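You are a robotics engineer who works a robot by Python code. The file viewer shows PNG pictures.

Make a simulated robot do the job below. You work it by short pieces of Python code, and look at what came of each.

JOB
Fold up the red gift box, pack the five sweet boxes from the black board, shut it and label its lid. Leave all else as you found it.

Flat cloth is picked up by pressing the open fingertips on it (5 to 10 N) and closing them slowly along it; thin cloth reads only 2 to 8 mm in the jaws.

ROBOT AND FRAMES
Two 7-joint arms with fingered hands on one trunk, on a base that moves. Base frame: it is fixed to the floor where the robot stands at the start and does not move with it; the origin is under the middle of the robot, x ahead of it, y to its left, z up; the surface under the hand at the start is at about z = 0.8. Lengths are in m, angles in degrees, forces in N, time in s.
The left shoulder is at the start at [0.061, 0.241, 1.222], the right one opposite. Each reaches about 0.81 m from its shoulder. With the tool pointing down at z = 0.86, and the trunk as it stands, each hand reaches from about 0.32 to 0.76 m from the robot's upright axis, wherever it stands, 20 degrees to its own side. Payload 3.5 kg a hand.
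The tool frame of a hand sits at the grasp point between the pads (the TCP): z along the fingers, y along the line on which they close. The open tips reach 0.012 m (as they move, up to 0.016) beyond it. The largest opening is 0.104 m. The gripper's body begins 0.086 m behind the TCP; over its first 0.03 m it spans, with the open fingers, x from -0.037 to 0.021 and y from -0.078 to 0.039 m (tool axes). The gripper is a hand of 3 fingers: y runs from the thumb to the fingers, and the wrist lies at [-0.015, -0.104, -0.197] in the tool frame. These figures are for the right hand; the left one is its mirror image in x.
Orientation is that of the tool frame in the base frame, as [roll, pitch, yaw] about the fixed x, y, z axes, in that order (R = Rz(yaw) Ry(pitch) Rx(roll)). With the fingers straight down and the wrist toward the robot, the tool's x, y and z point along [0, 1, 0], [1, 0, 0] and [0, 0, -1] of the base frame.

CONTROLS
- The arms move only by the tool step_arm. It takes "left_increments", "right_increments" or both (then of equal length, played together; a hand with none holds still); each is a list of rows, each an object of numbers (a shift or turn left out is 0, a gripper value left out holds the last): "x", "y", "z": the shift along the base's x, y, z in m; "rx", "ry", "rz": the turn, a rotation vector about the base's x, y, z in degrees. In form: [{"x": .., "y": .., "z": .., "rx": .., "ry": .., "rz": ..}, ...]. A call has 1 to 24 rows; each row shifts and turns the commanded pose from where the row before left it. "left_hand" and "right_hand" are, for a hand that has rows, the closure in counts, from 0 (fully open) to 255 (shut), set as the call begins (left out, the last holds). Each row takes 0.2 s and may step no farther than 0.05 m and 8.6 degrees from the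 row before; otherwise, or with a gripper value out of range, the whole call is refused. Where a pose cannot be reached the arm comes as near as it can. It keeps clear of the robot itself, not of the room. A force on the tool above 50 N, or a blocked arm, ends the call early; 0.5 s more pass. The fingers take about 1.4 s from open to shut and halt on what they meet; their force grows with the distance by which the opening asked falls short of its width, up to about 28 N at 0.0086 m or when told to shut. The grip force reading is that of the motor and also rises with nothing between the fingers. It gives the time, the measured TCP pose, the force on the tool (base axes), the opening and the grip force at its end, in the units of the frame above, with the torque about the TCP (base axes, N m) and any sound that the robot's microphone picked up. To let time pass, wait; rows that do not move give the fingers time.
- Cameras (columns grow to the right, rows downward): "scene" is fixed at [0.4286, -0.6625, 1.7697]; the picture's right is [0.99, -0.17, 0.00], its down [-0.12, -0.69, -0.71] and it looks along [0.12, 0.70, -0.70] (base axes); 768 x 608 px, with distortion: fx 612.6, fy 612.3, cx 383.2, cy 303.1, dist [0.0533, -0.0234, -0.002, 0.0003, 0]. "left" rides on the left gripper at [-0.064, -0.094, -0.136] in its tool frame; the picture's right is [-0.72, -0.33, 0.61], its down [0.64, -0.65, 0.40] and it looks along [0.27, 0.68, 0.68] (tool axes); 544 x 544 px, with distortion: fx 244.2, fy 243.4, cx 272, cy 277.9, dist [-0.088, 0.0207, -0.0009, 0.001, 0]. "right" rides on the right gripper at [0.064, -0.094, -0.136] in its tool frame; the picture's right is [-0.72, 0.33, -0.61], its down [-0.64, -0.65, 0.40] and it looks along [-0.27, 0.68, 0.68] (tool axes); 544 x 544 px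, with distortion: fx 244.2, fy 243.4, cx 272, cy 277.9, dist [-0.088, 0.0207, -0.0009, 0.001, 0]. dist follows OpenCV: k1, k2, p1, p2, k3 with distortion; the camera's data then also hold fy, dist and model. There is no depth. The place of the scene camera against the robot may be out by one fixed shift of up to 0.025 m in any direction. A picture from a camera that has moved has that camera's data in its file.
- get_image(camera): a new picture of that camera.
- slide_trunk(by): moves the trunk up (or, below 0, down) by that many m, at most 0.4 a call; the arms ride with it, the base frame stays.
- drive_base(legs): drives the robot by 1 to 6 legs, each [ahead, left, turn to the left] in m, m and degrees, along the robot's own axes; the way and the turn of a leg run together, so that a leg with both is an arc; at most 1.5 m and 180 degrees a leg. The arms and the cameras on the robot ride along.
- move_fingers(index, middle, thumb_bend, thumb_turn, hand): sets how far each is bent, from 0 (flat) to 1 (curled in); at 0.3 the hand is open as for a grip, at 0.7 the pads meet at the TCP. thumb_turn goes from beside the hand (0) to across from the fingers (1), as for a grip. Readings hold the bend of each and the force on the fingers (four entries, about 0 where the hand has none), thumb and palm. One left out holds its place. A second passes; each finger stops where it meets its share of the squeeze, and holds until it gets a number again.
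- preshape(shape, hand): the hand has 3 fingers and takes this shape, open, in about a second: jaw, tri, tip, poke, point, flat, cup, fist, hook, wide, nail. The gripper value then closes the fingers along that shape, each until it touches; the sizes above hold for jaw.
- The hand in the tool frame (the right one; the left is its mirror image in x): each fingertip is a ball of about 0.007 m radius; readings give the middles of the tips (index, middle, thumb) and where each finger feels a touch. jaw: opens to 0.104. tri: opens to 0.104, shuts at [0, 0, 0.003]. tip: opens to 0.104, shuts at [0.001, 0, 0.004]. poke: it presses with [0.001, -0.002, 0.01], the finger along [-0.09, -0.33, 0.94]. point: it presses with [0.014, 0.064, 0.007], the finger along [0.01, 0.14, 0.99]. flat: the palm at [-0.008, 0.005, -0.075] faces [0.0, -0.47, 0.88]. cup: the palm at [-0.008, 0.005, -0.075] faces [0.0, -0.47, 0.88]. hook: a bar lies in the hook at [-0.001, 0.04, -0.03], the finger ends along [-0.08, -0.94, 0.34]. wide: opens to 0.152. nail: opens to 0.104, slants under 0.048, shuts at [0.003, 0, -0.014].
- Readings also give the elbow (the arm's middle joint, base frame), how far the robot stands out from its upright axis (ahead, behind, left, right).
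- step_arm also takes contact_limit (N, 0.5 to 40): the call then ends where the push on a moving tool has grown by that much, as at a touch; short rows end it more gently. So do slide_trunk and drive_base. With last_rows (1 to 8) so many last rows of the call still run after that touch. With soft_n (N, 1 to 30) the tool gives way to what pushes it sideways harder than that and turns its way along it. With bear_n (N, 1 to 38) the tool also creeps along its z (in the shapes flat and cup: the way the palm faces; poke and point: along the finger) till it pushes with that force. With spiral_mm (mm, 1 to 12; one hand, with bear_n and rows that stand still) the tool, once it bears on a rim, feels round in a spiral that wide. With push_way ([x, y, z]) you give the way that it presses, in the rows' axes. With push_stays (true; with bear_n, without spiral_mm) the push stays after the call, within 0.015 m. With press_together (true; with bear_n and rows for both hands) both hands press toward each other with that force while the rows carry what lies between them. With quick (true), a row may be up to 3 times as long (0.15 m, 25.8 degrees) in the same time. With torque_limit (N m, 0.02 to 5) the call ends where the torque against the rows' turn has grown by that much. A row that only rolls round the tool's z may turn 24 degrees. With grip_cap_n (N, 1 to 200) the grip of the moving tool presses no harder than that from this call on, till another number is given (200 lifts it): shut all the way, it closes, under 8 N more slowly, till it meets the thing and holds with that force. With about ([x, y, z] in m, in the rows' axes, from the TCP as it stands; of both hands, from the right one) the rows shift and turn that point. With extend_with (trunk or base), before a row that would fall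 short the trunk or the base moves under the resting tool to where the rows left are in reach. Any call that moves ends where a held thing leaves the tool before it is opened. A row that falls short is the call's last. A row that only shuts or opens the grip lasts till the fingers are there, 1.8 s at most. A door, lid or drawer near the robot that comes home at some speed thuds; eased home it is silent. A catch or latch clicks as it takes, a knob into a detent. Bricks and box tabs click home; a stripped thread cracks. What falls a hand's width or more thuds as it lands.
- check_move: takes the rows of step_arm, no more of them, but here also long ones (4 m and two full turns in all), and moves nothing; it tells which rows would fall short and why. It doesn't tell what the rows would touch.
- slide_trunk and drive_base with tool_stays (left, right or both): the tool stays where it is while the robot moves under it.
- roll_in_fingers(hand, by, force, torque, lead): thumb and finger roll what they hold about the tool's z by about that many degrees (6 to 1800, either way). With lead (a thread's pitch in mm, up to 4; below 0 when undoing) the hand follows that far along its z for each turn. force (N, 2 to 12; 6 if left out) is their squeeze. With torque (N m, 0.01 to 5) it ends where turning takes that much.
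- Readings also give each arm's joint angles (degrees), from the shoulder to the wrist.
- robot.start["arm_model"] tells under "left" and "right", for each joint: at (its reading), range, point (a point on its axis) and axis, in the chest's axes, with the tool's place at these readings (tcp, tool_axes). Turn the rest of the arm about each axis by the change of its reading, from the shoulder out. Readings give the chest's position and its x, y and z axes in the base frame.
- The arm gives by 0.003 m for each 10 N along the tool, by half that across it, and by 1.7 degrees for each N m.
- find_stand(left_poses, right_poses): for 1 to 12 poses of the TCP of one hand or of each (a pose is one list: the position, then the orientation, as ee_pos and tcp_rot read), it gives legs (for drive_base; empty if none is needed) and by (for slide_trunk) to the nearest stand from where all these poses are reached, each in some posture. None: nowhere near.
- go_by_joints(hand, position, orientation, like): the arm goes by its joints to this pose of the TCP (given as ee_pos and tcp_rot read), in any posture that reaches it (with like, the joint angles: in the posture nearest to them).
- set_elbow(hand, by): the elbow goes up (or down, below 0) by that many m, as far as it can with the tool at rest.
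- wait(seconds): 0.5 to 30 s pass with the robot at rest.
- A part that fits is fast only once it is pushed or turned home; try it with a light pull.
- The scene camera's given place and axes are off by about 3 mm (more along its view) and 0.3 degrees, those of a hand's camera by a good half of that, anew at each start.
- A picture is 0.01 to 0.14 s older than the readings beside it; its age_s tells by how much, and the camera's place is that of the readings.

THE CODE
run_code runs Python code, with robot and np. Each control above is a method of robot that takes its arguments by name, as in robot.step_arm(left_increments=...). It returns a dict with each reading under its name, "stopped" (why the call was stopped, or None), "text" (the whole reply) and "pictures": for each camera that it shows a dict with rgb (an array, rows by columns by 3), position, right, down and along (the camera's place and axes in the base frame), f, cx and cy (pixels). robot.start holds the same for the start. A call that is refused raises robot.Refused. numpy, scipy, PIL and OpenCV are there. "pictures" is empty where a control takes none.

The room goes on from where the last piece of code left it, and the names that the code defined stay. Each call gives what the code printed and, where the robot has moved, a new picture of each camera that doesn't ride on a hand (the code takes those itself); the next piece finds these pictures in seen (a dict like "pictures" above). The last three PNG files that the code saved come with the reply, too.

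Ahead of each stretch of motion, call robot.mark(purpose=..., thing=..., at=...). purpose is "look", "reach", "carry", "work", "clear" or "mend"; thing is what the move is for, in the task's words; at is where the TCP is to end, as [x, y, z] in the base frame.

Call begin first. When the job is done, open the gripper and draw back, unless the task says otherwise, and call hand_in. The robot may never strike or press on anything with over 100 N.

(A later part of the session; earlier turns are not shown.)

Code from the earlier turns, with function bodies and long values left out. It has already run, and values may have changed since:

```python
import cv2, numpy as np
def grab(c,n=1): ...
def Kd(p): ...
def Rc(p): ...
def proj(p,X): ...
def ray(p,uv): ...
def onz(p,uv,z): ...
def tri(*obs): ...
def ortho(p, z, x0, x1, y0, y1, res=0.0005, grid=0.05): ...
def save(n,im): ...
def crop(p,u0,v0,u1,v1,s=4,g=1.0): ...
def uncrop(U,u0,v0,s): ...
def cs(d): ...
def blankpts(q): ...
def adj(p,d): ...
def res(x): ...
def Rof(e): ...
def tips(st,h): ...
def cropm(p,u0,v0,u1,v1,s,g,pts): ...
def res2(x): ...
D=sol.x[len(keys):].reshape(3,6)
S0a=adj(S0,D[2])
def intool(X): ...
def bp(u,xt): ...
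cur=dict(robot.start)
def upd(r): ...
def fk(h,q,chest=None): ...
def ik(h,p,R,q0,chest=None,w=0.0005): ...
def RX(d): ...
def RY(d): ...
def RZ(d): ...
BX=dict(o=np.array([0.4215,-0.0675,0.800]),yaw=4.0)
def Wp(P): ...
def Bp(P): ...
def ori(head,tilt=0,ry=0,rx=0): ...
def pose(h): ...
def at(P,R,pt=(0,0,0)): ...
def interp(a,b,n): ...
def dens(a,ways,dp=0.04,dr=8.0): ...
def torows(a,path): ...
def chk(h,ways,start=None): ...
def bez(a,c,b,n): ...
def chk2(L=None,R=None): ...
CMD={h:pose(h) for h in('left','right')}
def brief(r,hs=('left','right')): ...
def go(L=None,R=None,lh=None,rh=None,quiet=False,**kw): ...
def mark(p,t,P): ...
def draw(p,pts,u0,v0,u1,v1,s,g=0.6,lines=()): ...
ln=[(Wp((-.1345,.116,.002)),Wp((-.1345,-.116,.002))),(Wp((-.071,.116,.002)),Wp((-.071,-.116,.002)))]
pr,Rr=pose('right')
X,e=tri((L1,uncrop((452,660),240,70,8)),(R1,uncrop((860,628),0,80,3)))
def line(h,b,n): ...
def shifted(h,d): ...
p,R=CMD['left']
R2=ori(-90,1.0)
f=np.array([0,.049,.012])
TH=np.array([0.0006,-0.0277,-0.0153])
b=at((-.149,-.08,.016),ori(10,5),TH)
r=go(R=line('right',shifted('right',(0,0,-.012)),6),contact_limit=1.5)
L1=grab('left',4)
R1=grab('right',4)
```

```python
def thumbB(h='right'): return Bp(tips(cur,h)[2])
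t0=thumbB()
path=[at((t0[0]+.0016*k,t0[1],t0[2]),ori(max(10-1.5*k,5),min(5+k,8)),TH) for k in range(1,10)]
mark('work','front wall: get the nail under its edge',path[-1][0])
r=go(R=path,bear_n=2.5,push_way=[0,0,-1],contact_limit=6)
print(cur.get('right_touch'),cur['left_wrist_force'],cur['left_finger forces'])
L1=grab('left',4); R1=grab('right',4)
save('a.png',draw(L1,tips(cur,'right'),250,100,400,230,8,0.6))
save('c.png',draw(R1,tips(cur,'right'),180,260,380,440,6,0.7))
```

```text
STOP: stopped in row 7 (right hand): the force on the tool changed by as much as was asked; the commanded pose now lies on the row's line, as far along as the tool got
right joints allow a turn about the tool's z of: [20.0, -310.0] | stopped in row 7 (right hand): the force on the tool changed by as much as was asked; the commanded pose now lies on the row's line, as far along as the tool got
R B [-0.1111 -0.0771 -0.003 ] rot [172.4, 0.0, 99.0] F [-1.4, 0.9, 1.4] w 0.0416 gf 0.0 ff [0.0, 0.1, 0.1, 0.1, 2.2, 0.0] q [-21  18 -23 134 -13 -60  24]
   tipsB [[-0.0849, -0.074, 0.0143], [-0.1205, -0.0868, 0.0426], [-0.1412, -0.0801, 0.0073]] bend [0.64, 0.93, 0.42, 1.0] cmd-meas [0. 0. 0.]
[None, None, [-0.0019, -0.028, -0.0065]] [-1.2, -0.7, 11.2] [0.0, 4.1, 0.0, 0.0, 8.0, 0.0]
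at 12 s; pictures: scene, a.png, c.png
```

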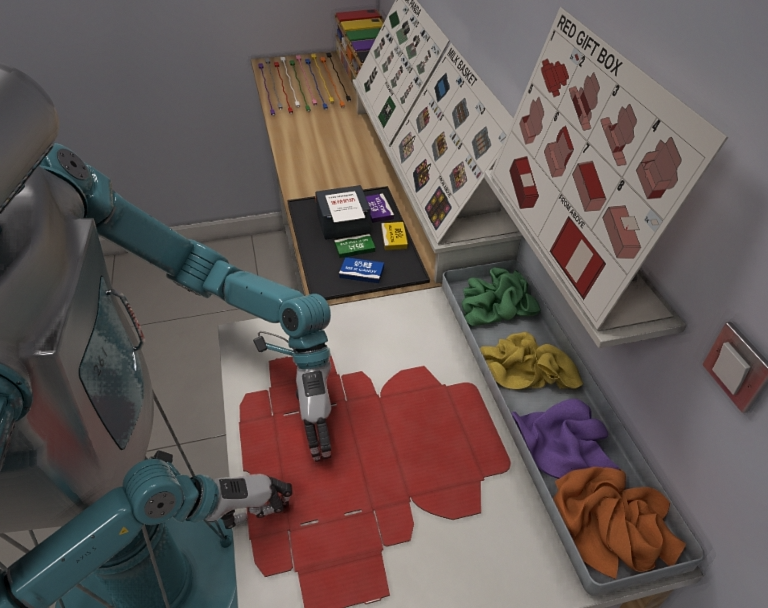

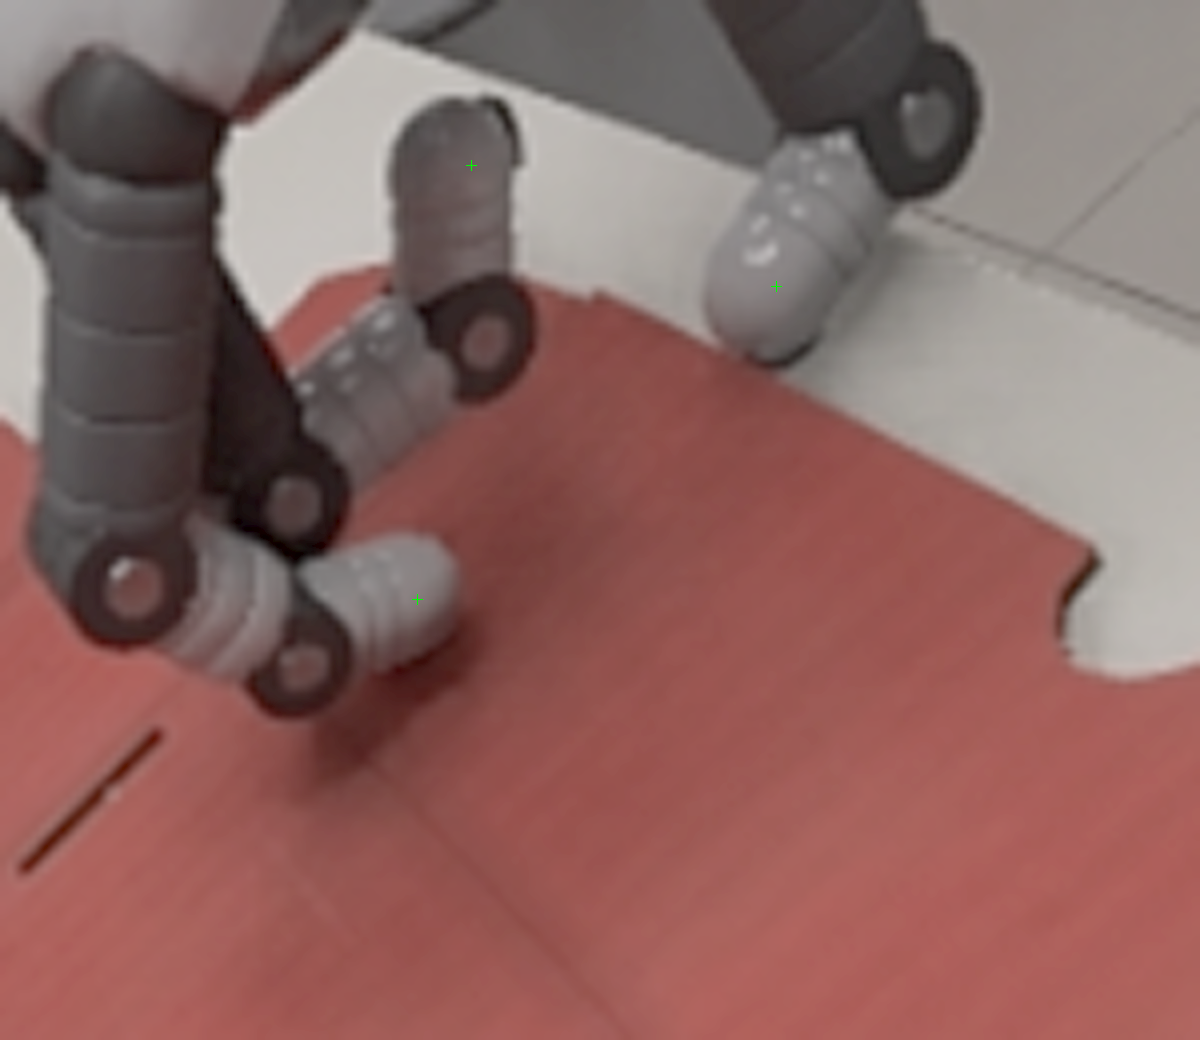

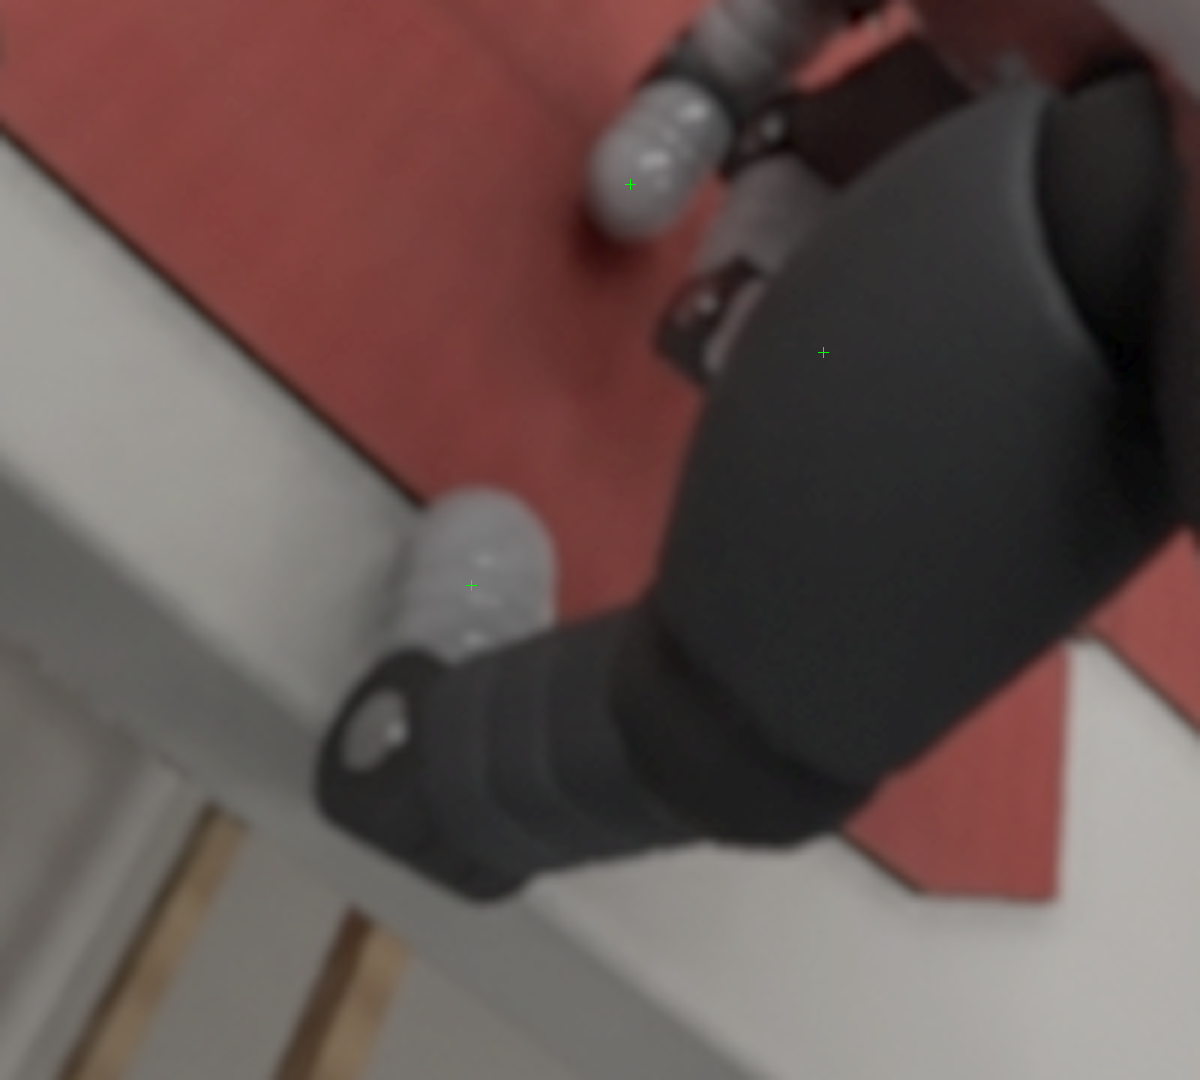

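```python
ex=RZ(BX['yaw'])@np.array([1,0,0.])
r=go(R=[CMD['right']]*3,bear_n=5,push_way=list(ex))
print(cur.get('right_touch'),cur['right_fingertips'],cur['left_wrist_force'],cur['left_finger forces'])
L1=grab('left',4); R1=grab('right',4)
save('a.png',draw(L1,tips(cur,'right'),300,100,400,190,12,0.6))
```

```text
right joints allow a turn about the tool's z of: [20.0, -300.0]
R B [-0.1102 -0.0774 -0.0039] rot [172.5, 0.0, 99.1] F [-4.2, -0.5, 3.3] w 0.0426 gf 0.0 ff [0.0, 0.0, 0.0, 0.0, 5.1, 0.0] q [-21  18 -23 134 -13 -60  24]
   tipsB [[-0.084, -0.0743, 0.0134], [-0.1195, -0.0871, 0.0418], [-0.1415, -0.0791, 0.0068]] bend [0.64, 0.93, 0.41, 1.0] cmd-meas [0. 0. 0.]
[None, None, [-0.0027, -0.0267, -0.0069]] [[0.0008, 0.0284, -0.0137], [-0.0088, -0.0041, -0.0466], [0.0011, -0.0297, -0.0147]] [0.5, -1.0, 11.4] [0.0, 3.9, 0.0, 0.0, 7.7, 0.0]
at 12 s; pictures: scene, a.png
```

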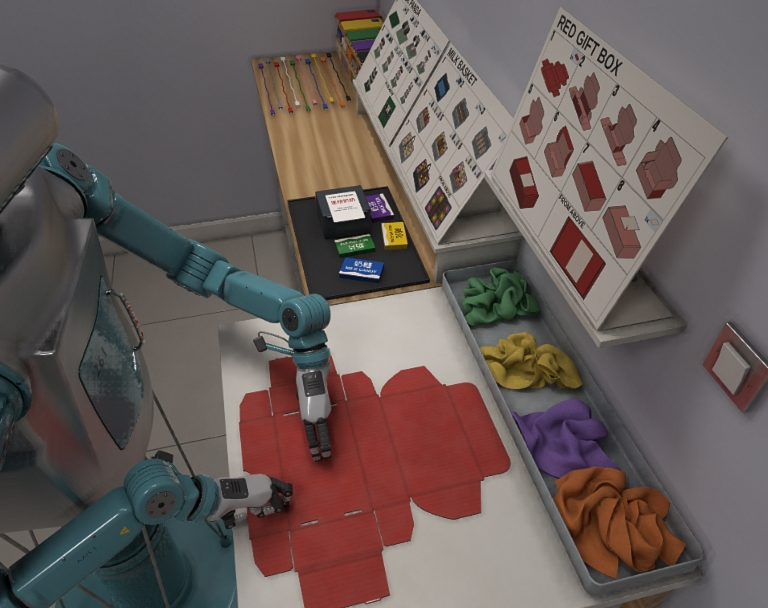

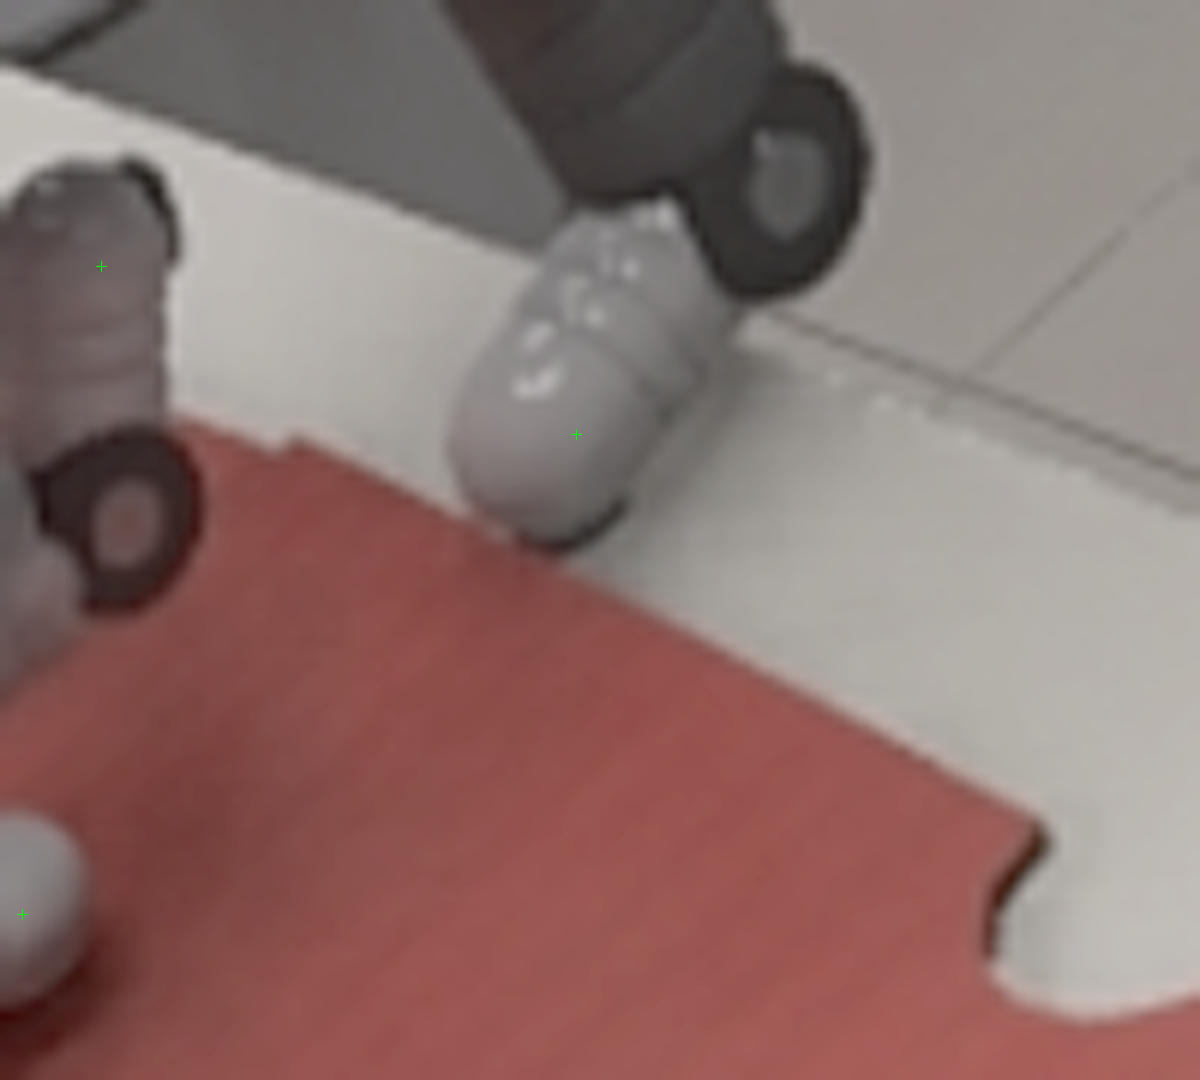

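```python
mark('work','front wall: raise it',CMD['right'][0]+[0,0,.01])
r=go(R=line('right',shifted('right',(0,0,.010)),5),bear_n=5,push_way=list(ex))
print(cur.get('right_touch'),cur['right_fingertips'],cur['left_wrist_force'],cur['left_finger forces'])
L1=grab('left',4); R1=grab('right',4)
save('a.png',draw(L1,tips(cur,'right'),260,70,460,240,6,0.6,ln))
save('c.png',draw(R1,tips(cur,'right'),0,80,400,440,3,0.7,ln))
```

```text
right joints allow a turn about the tool's z of: [20.0, -310.0]
R B [-0.106  -0.0779  0.0054] rot [172.3, 0.0, 99.1] F [1.3, 0.8, -0.5] w 0.0419 gf 0.0 ff [0.0, 0.0, 0.0, 0.1, 0.1, 0.0] q [-20  18 -23 135 -12 -62  23]
   tipsB [[-0.0799, -0.0748, 0.0228], [-0.1155, -0.0876, 0.051], [-0.136, -0.0792, 0.016]] bend [0.64, 0.93, 0.43, 1.0] cmd-meas [0. 0. 0.]
[None, None, [-0.0027, -0.0267, -0.0069]] [[0.0008, 0.0284, -0.0137], [-0.0088, -0.0041, -0.0466], [0.0014, -0.0283, -0.0145]] [0.4, -1.1, 14.4] [0.1, 4.5, 0.0, 0.1, 9.1, 0.0]
at 14 s; pictures: scene, a.png, c.png
```

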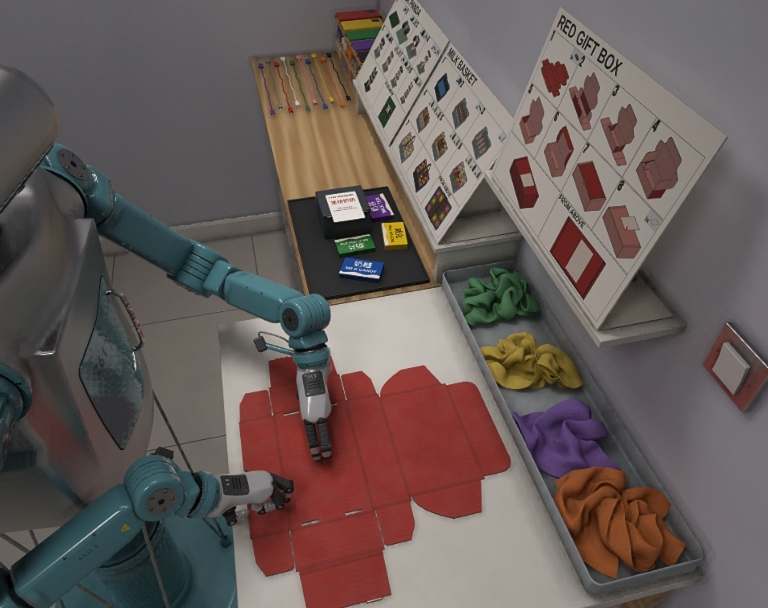

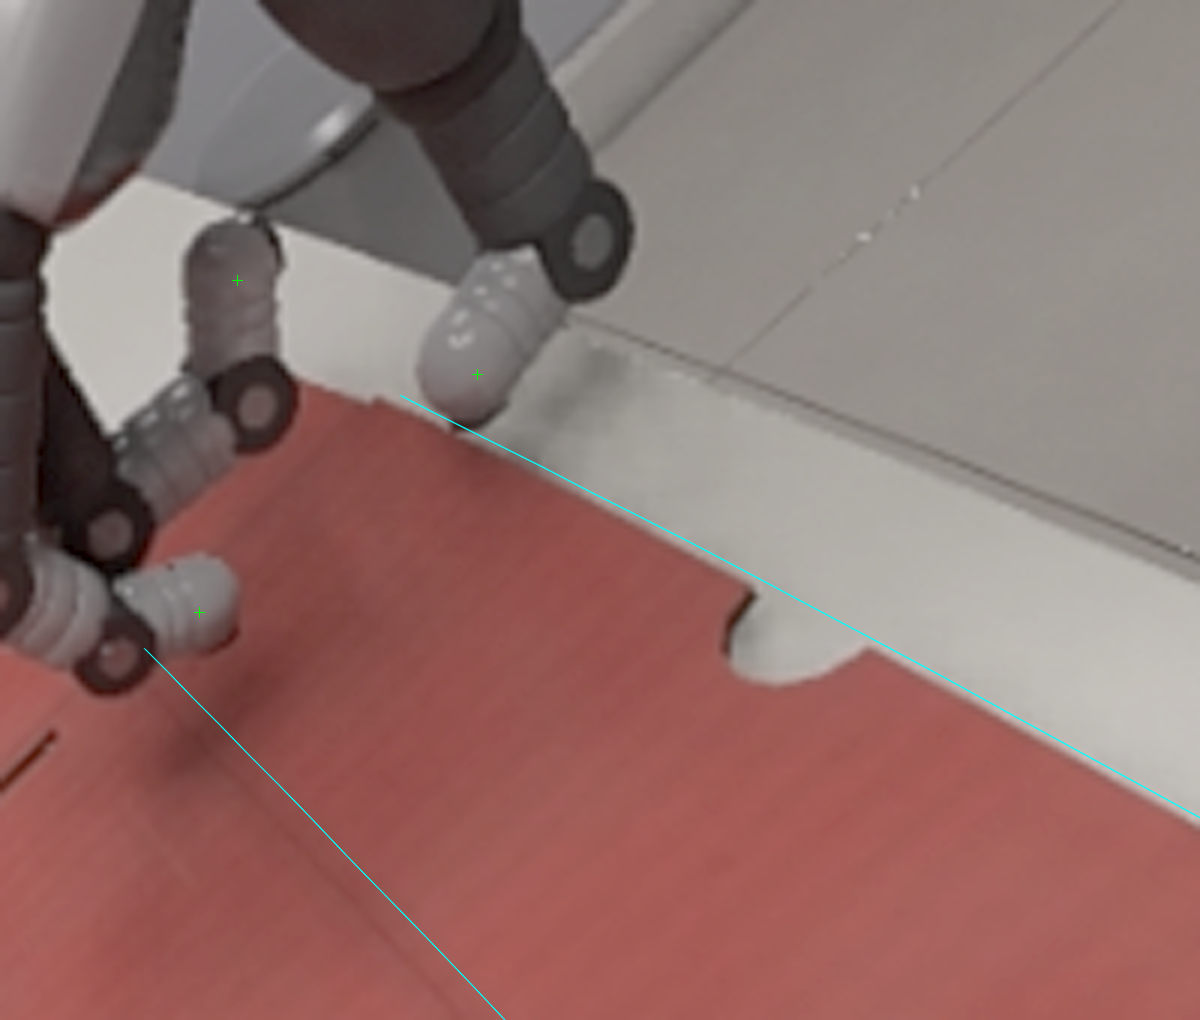

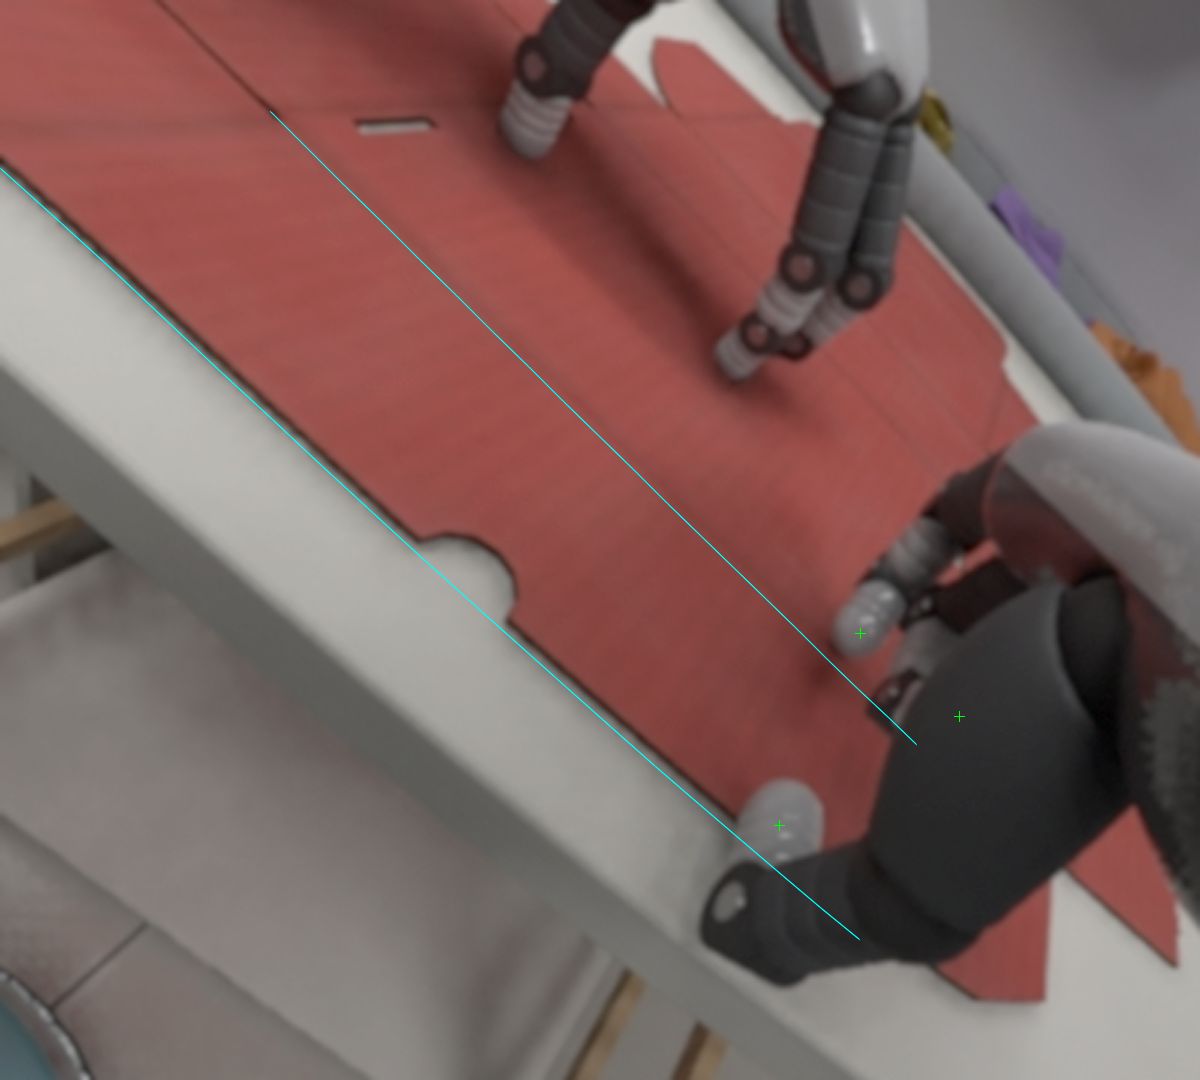

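```python
S1=grab('scene',6); S1a=adj(S1,D[2])
a=ortho(S0a,0.802,0.25,0.78,-0.35,0.22,0.0005,0); b=ortho(S1a,0.802,0.25,0.78,-0.35,0.22,0.0005,0)
save('a.png',np.dstack([a[...,1],b[...,1],b[...,1]]))
R1=grab('right',10); L1=grab('left',10)
save('b.png',crop(R1,0,0,260,200,6,0.7))
save('c.png',crop(L1,180,110,330,250,9,0.7))
```

```text
at 14 s; pictures: a.png, b.png, c.png
```

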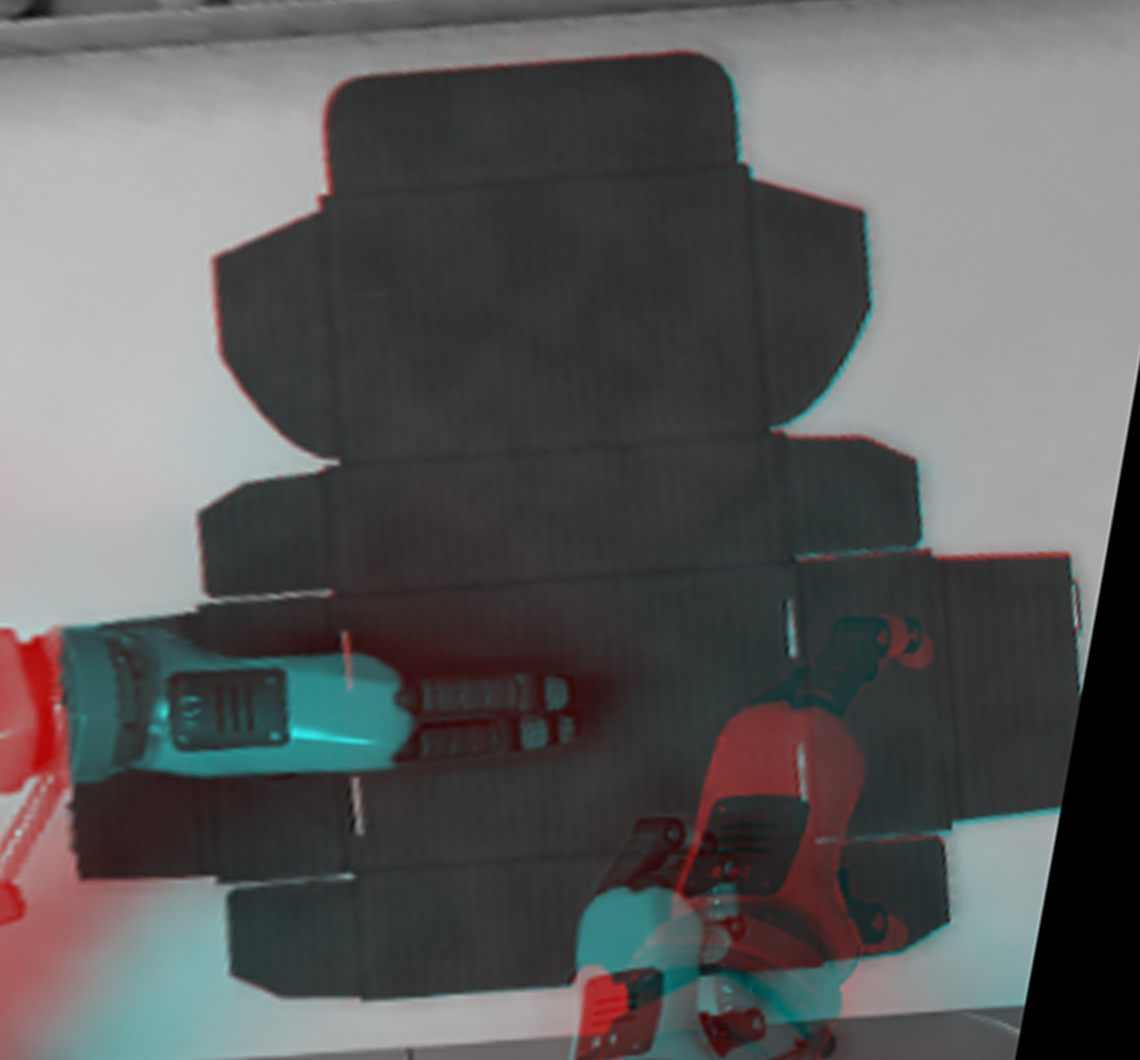

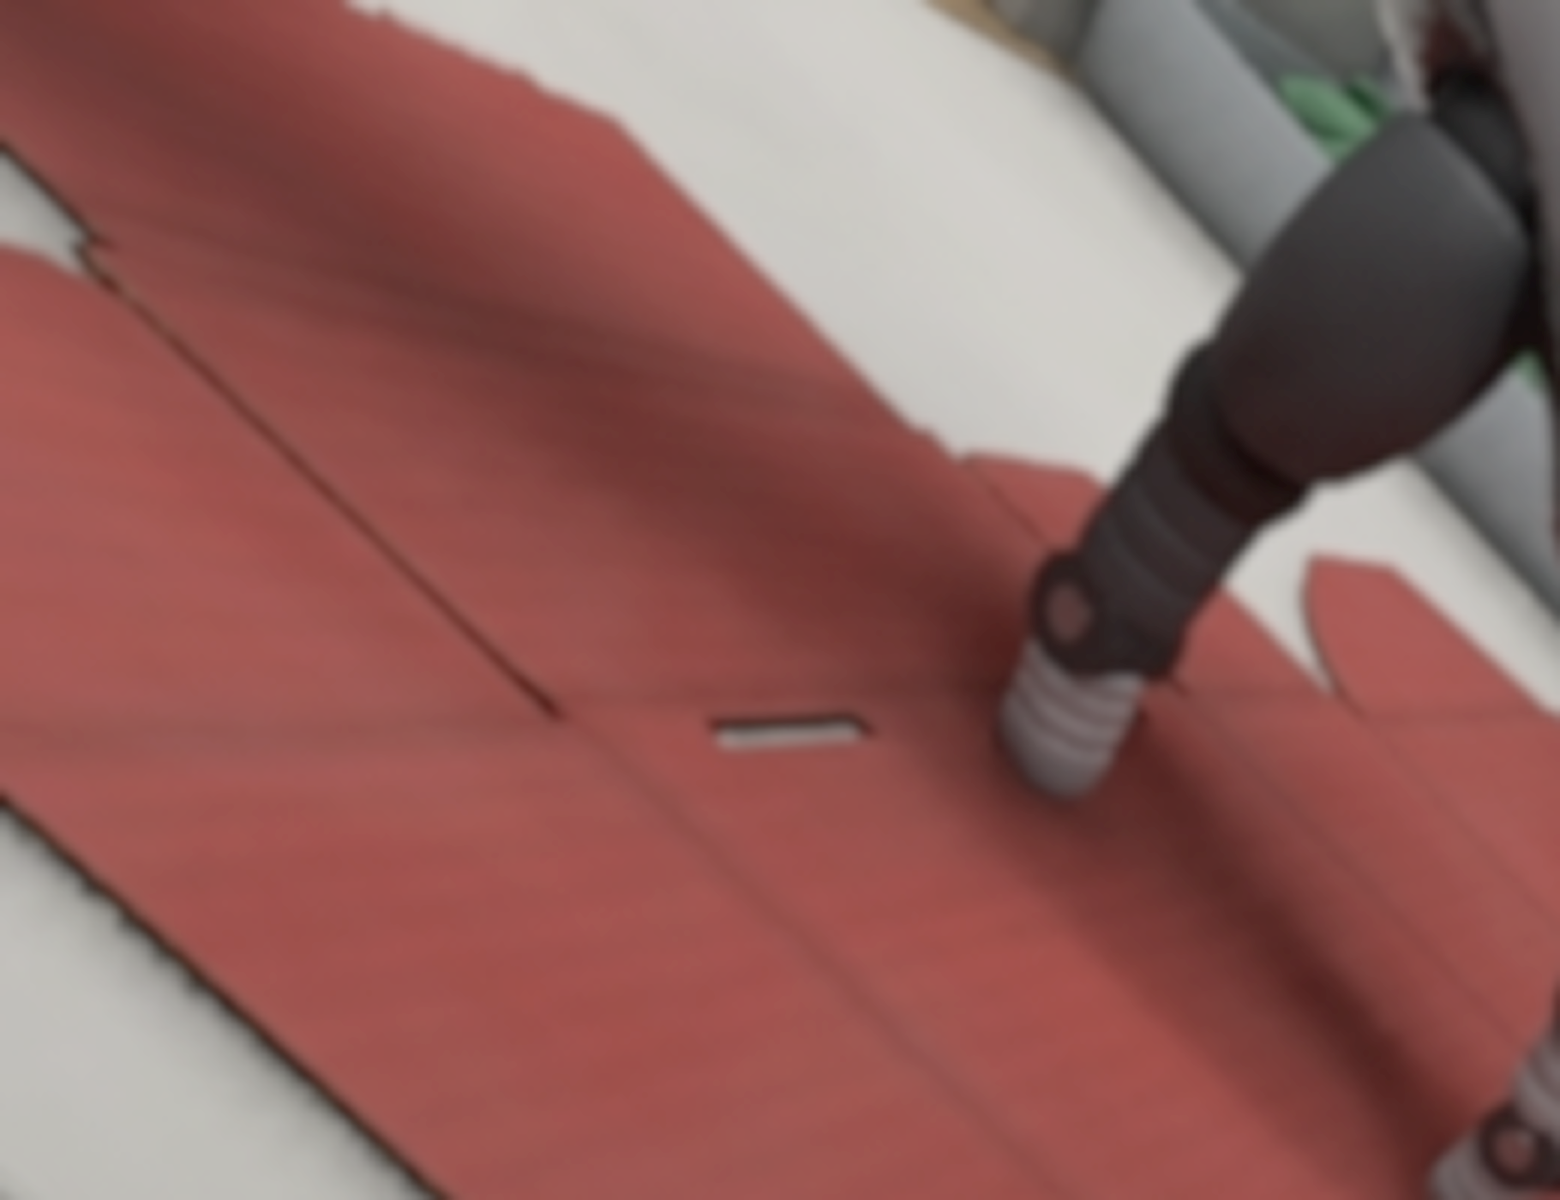

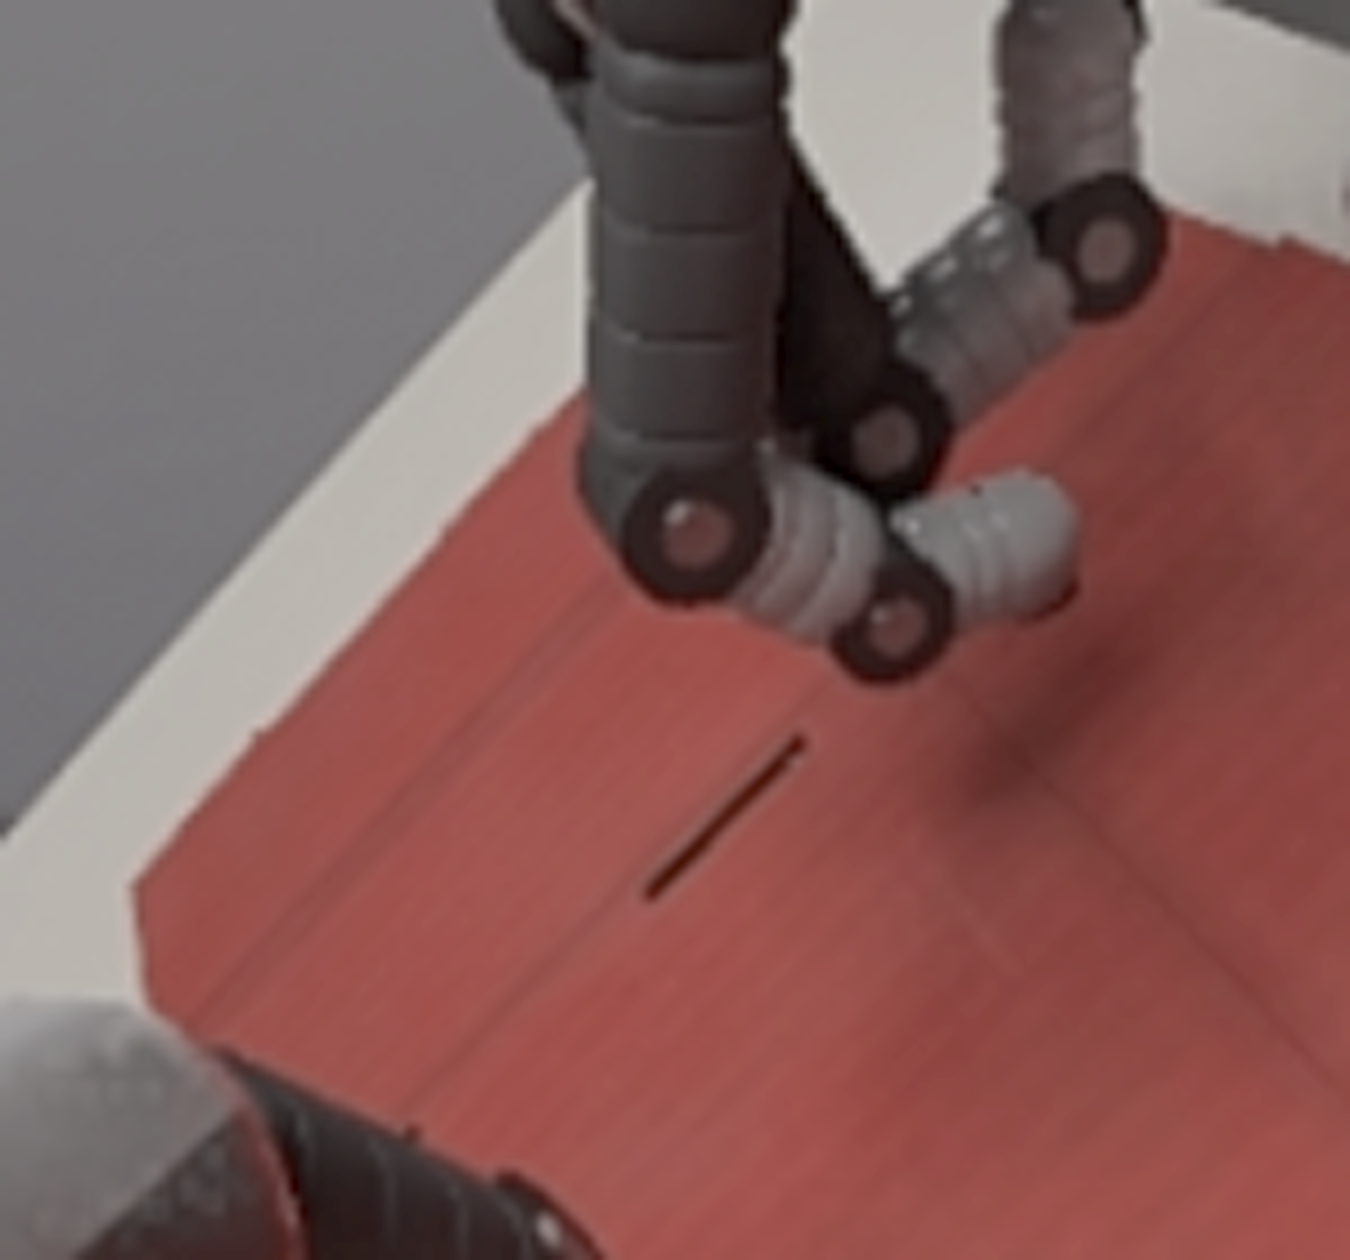

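```python
mark('mend','front wall: set the nail steeper at its edge',CMD['right'][0]+[-.002,0,.003])
r=go(L=[CMD['left']]*2,bear_n=20,push_stays=True)
r=go(R=line('right',(CMD['right'][0]+np.array([-.002,0,.003]),ori(4,6)),3),rh=103)
print(cur['right_fingertips'])
L1=grab('left',6); R1=grab('right',6)
save('a.png',draw(L1,tips(cur,'right'),260,70,400,210,8,0.6,ln))
save('c.png',draw(R1,tips(cur,'right'),180,260,380,440,6,0.7,ln))
```

```text
left joints allow a turn about the tool's z of: [100.0, -80.0]
L B [0.0006 0.047  0.0131] rot [179.7, -0.1, 4.3] F [0.1, -1.4, 19.7] w 0.0826 gf 1.1 ff [0.1, 6.5, 0.1, 0.0, 12.9, 0.0] q [ 38  13 -49  90  54 -72 -38]
   tipsB [[-0.0048, -0.0023, 0.0091], [0.012, 0.0016, 0.0114], [0.0008, 0.0964, 0.0093]] bend [0.38, 0.4, 0.37, 0.99] cmd-meas [0. 0. 0.]
right joints allow a turn about the tool's z of: [20.0, -310.0]
R B [-0.1085 -0.0775  0.0091] rot [174.0, 0.0, 97.9] F [-0.1, 0.5, 0.3] w 0.0613 gf 0.0 ff [0.1, 0.0, 0.0, 0.0, 0.1, 0.0] q [-20  17 -23 136 -12 -65  23]
   tipsB [[-0.0703, -0.0748, 0.0163], [-0.1168, -0.0869, 0.055], [-0.1478, -0.0801, 0.0101]] bend [0.49, 0.93, 0.38, 1.0] cmd-meas [ 0.0005 -0.0002 -0.0007]
[[0.0001, 0.0388, -0.0032], [-0.0088, -0.0041, -0.0466], [0.0001, -0.0391, -0.0051]]
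at 16 s; pictures: scene, a.png, c.png
```

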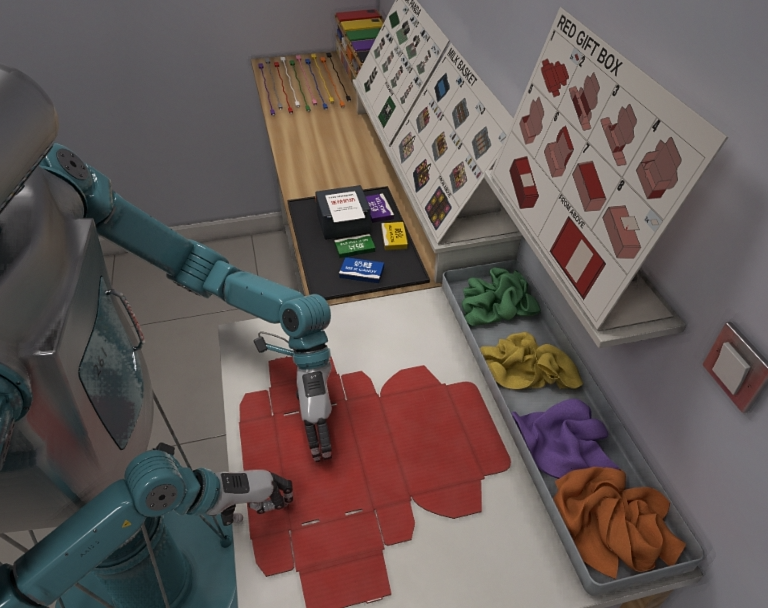

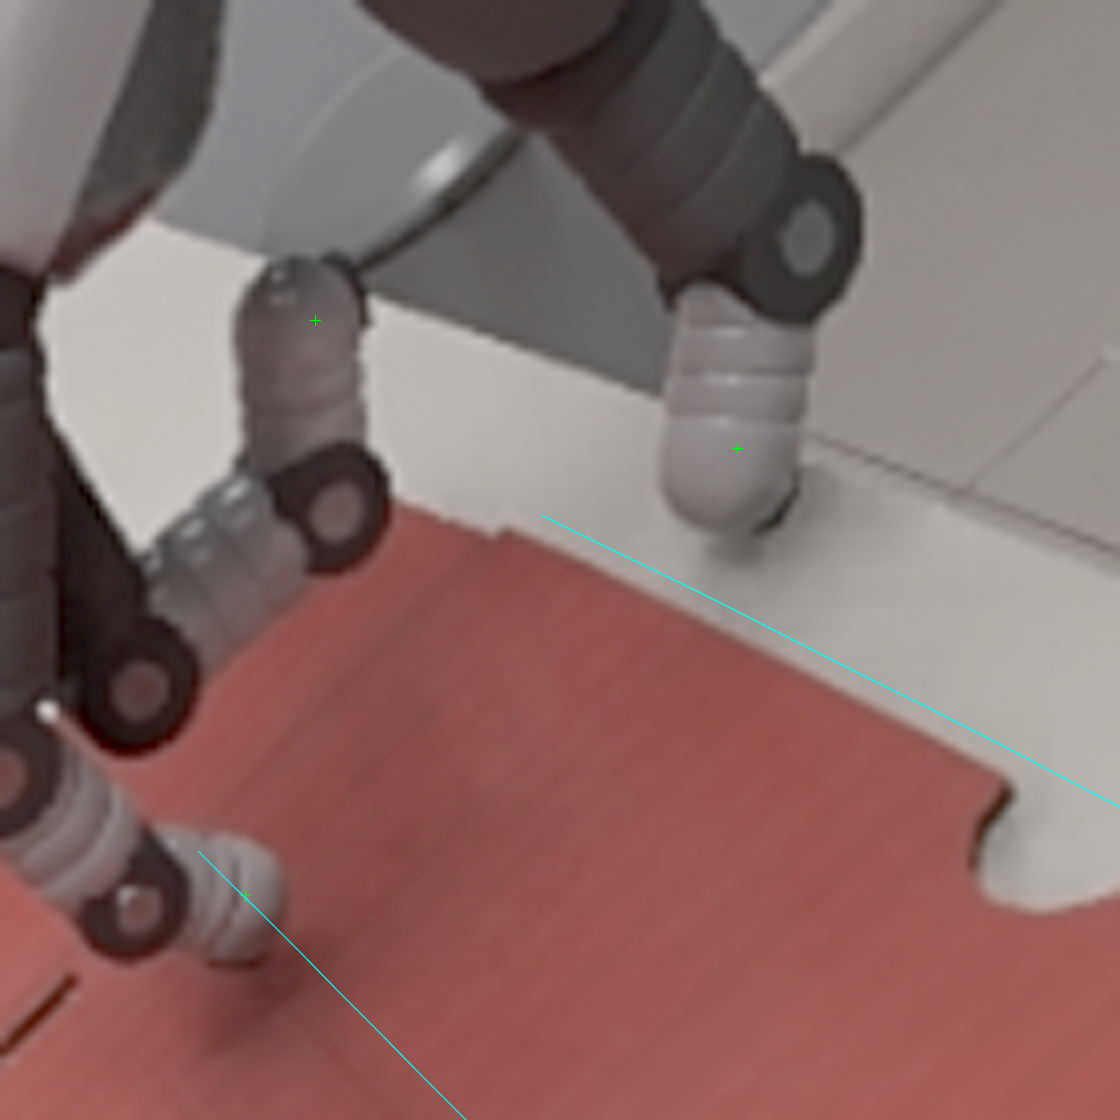

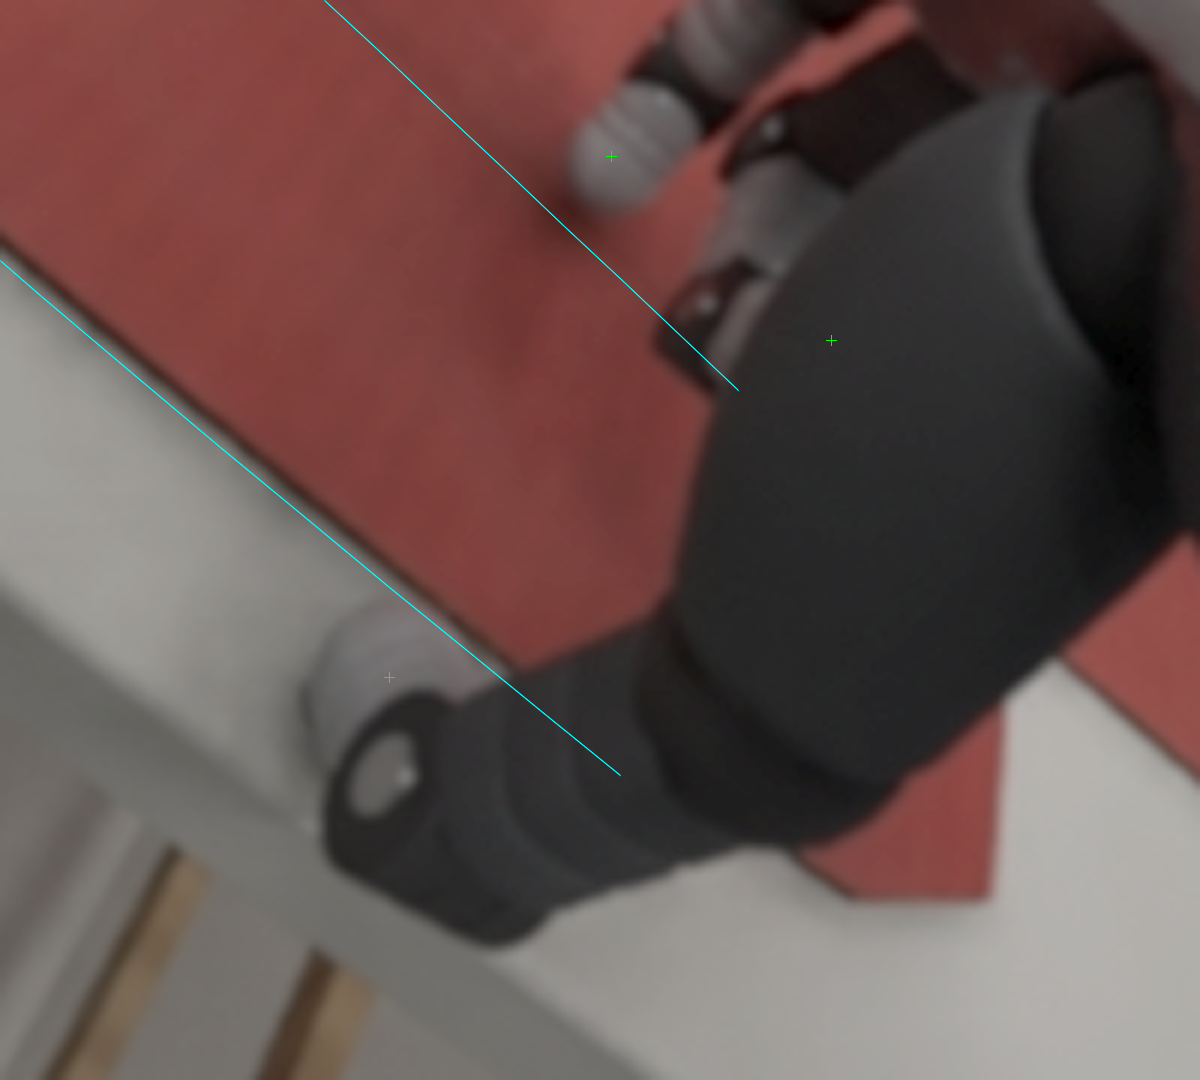

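```python
def upd(r):
    for k in('left_touch','right_touch'): cur.pop(k,None)
    for k,v in r.items():
        if k!='pictures': cur[k]=v
    return r
def touchrel(h):
    t=cur.get(h+'_touch') or [None]*3; R=RZ(-BX['yaw'])@pose(h)[1]
    return [None if a is None else (R@(np.array(a)-np.array(b))*1000).round(1).tolist() for a,b in zip(t,cur[h+'_fingertips'])]
print('left',touchrel('left'))
TH=np.array(cur['right_fingertips'][2])
r=go(R=line('right',at((-.1445,-.08,.0095),ori(3,20),TH),4)+[at((-.1445,-.08,.0095),ori(3,20),TH)]*2,bear_n=2.5,push_way=[0,0,-1])
print('right',touchrel('right'),'left',touchrel('left'))
L1=grab('left',6)
save('a.png',draw(L1,tips(cur,'right'),300,100,400,190,12,0.6))
```

```text
left [None, [-1.5, -1.3, -8.6], [-3.0, 5.3, -6.7]]
right joints allow a turn about the tool's z of: [10.0, -310.0]
R B [-0.1068 -0.0776  0.0178] rot [160.4, 0.0, 96.6] F [-0.3, -0.5, 3.6] w 0.0618 gf 0.0 ff [0.0, 0.0, 0.0, 0.0, 3.5, 0.0] q [-30  16 -22 135 -25 -43  29]
   tipsB [[-0.0713, -0.0759, 0.0338], [-0.1259, -0.0873, 0.0603], [-0.1443, -0.0795, 0.009]] bend [0.49, 0.93, 0.39, 1.0] cmd-meas [0. 0. 0.]
right [None, None, [3.7, -4.2, -8.3]] left [None, [-1.4, -1.3, -9.6], [-3.6, 5.6, -6.7]]
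at 18 s; pictures: scene, a.png
```

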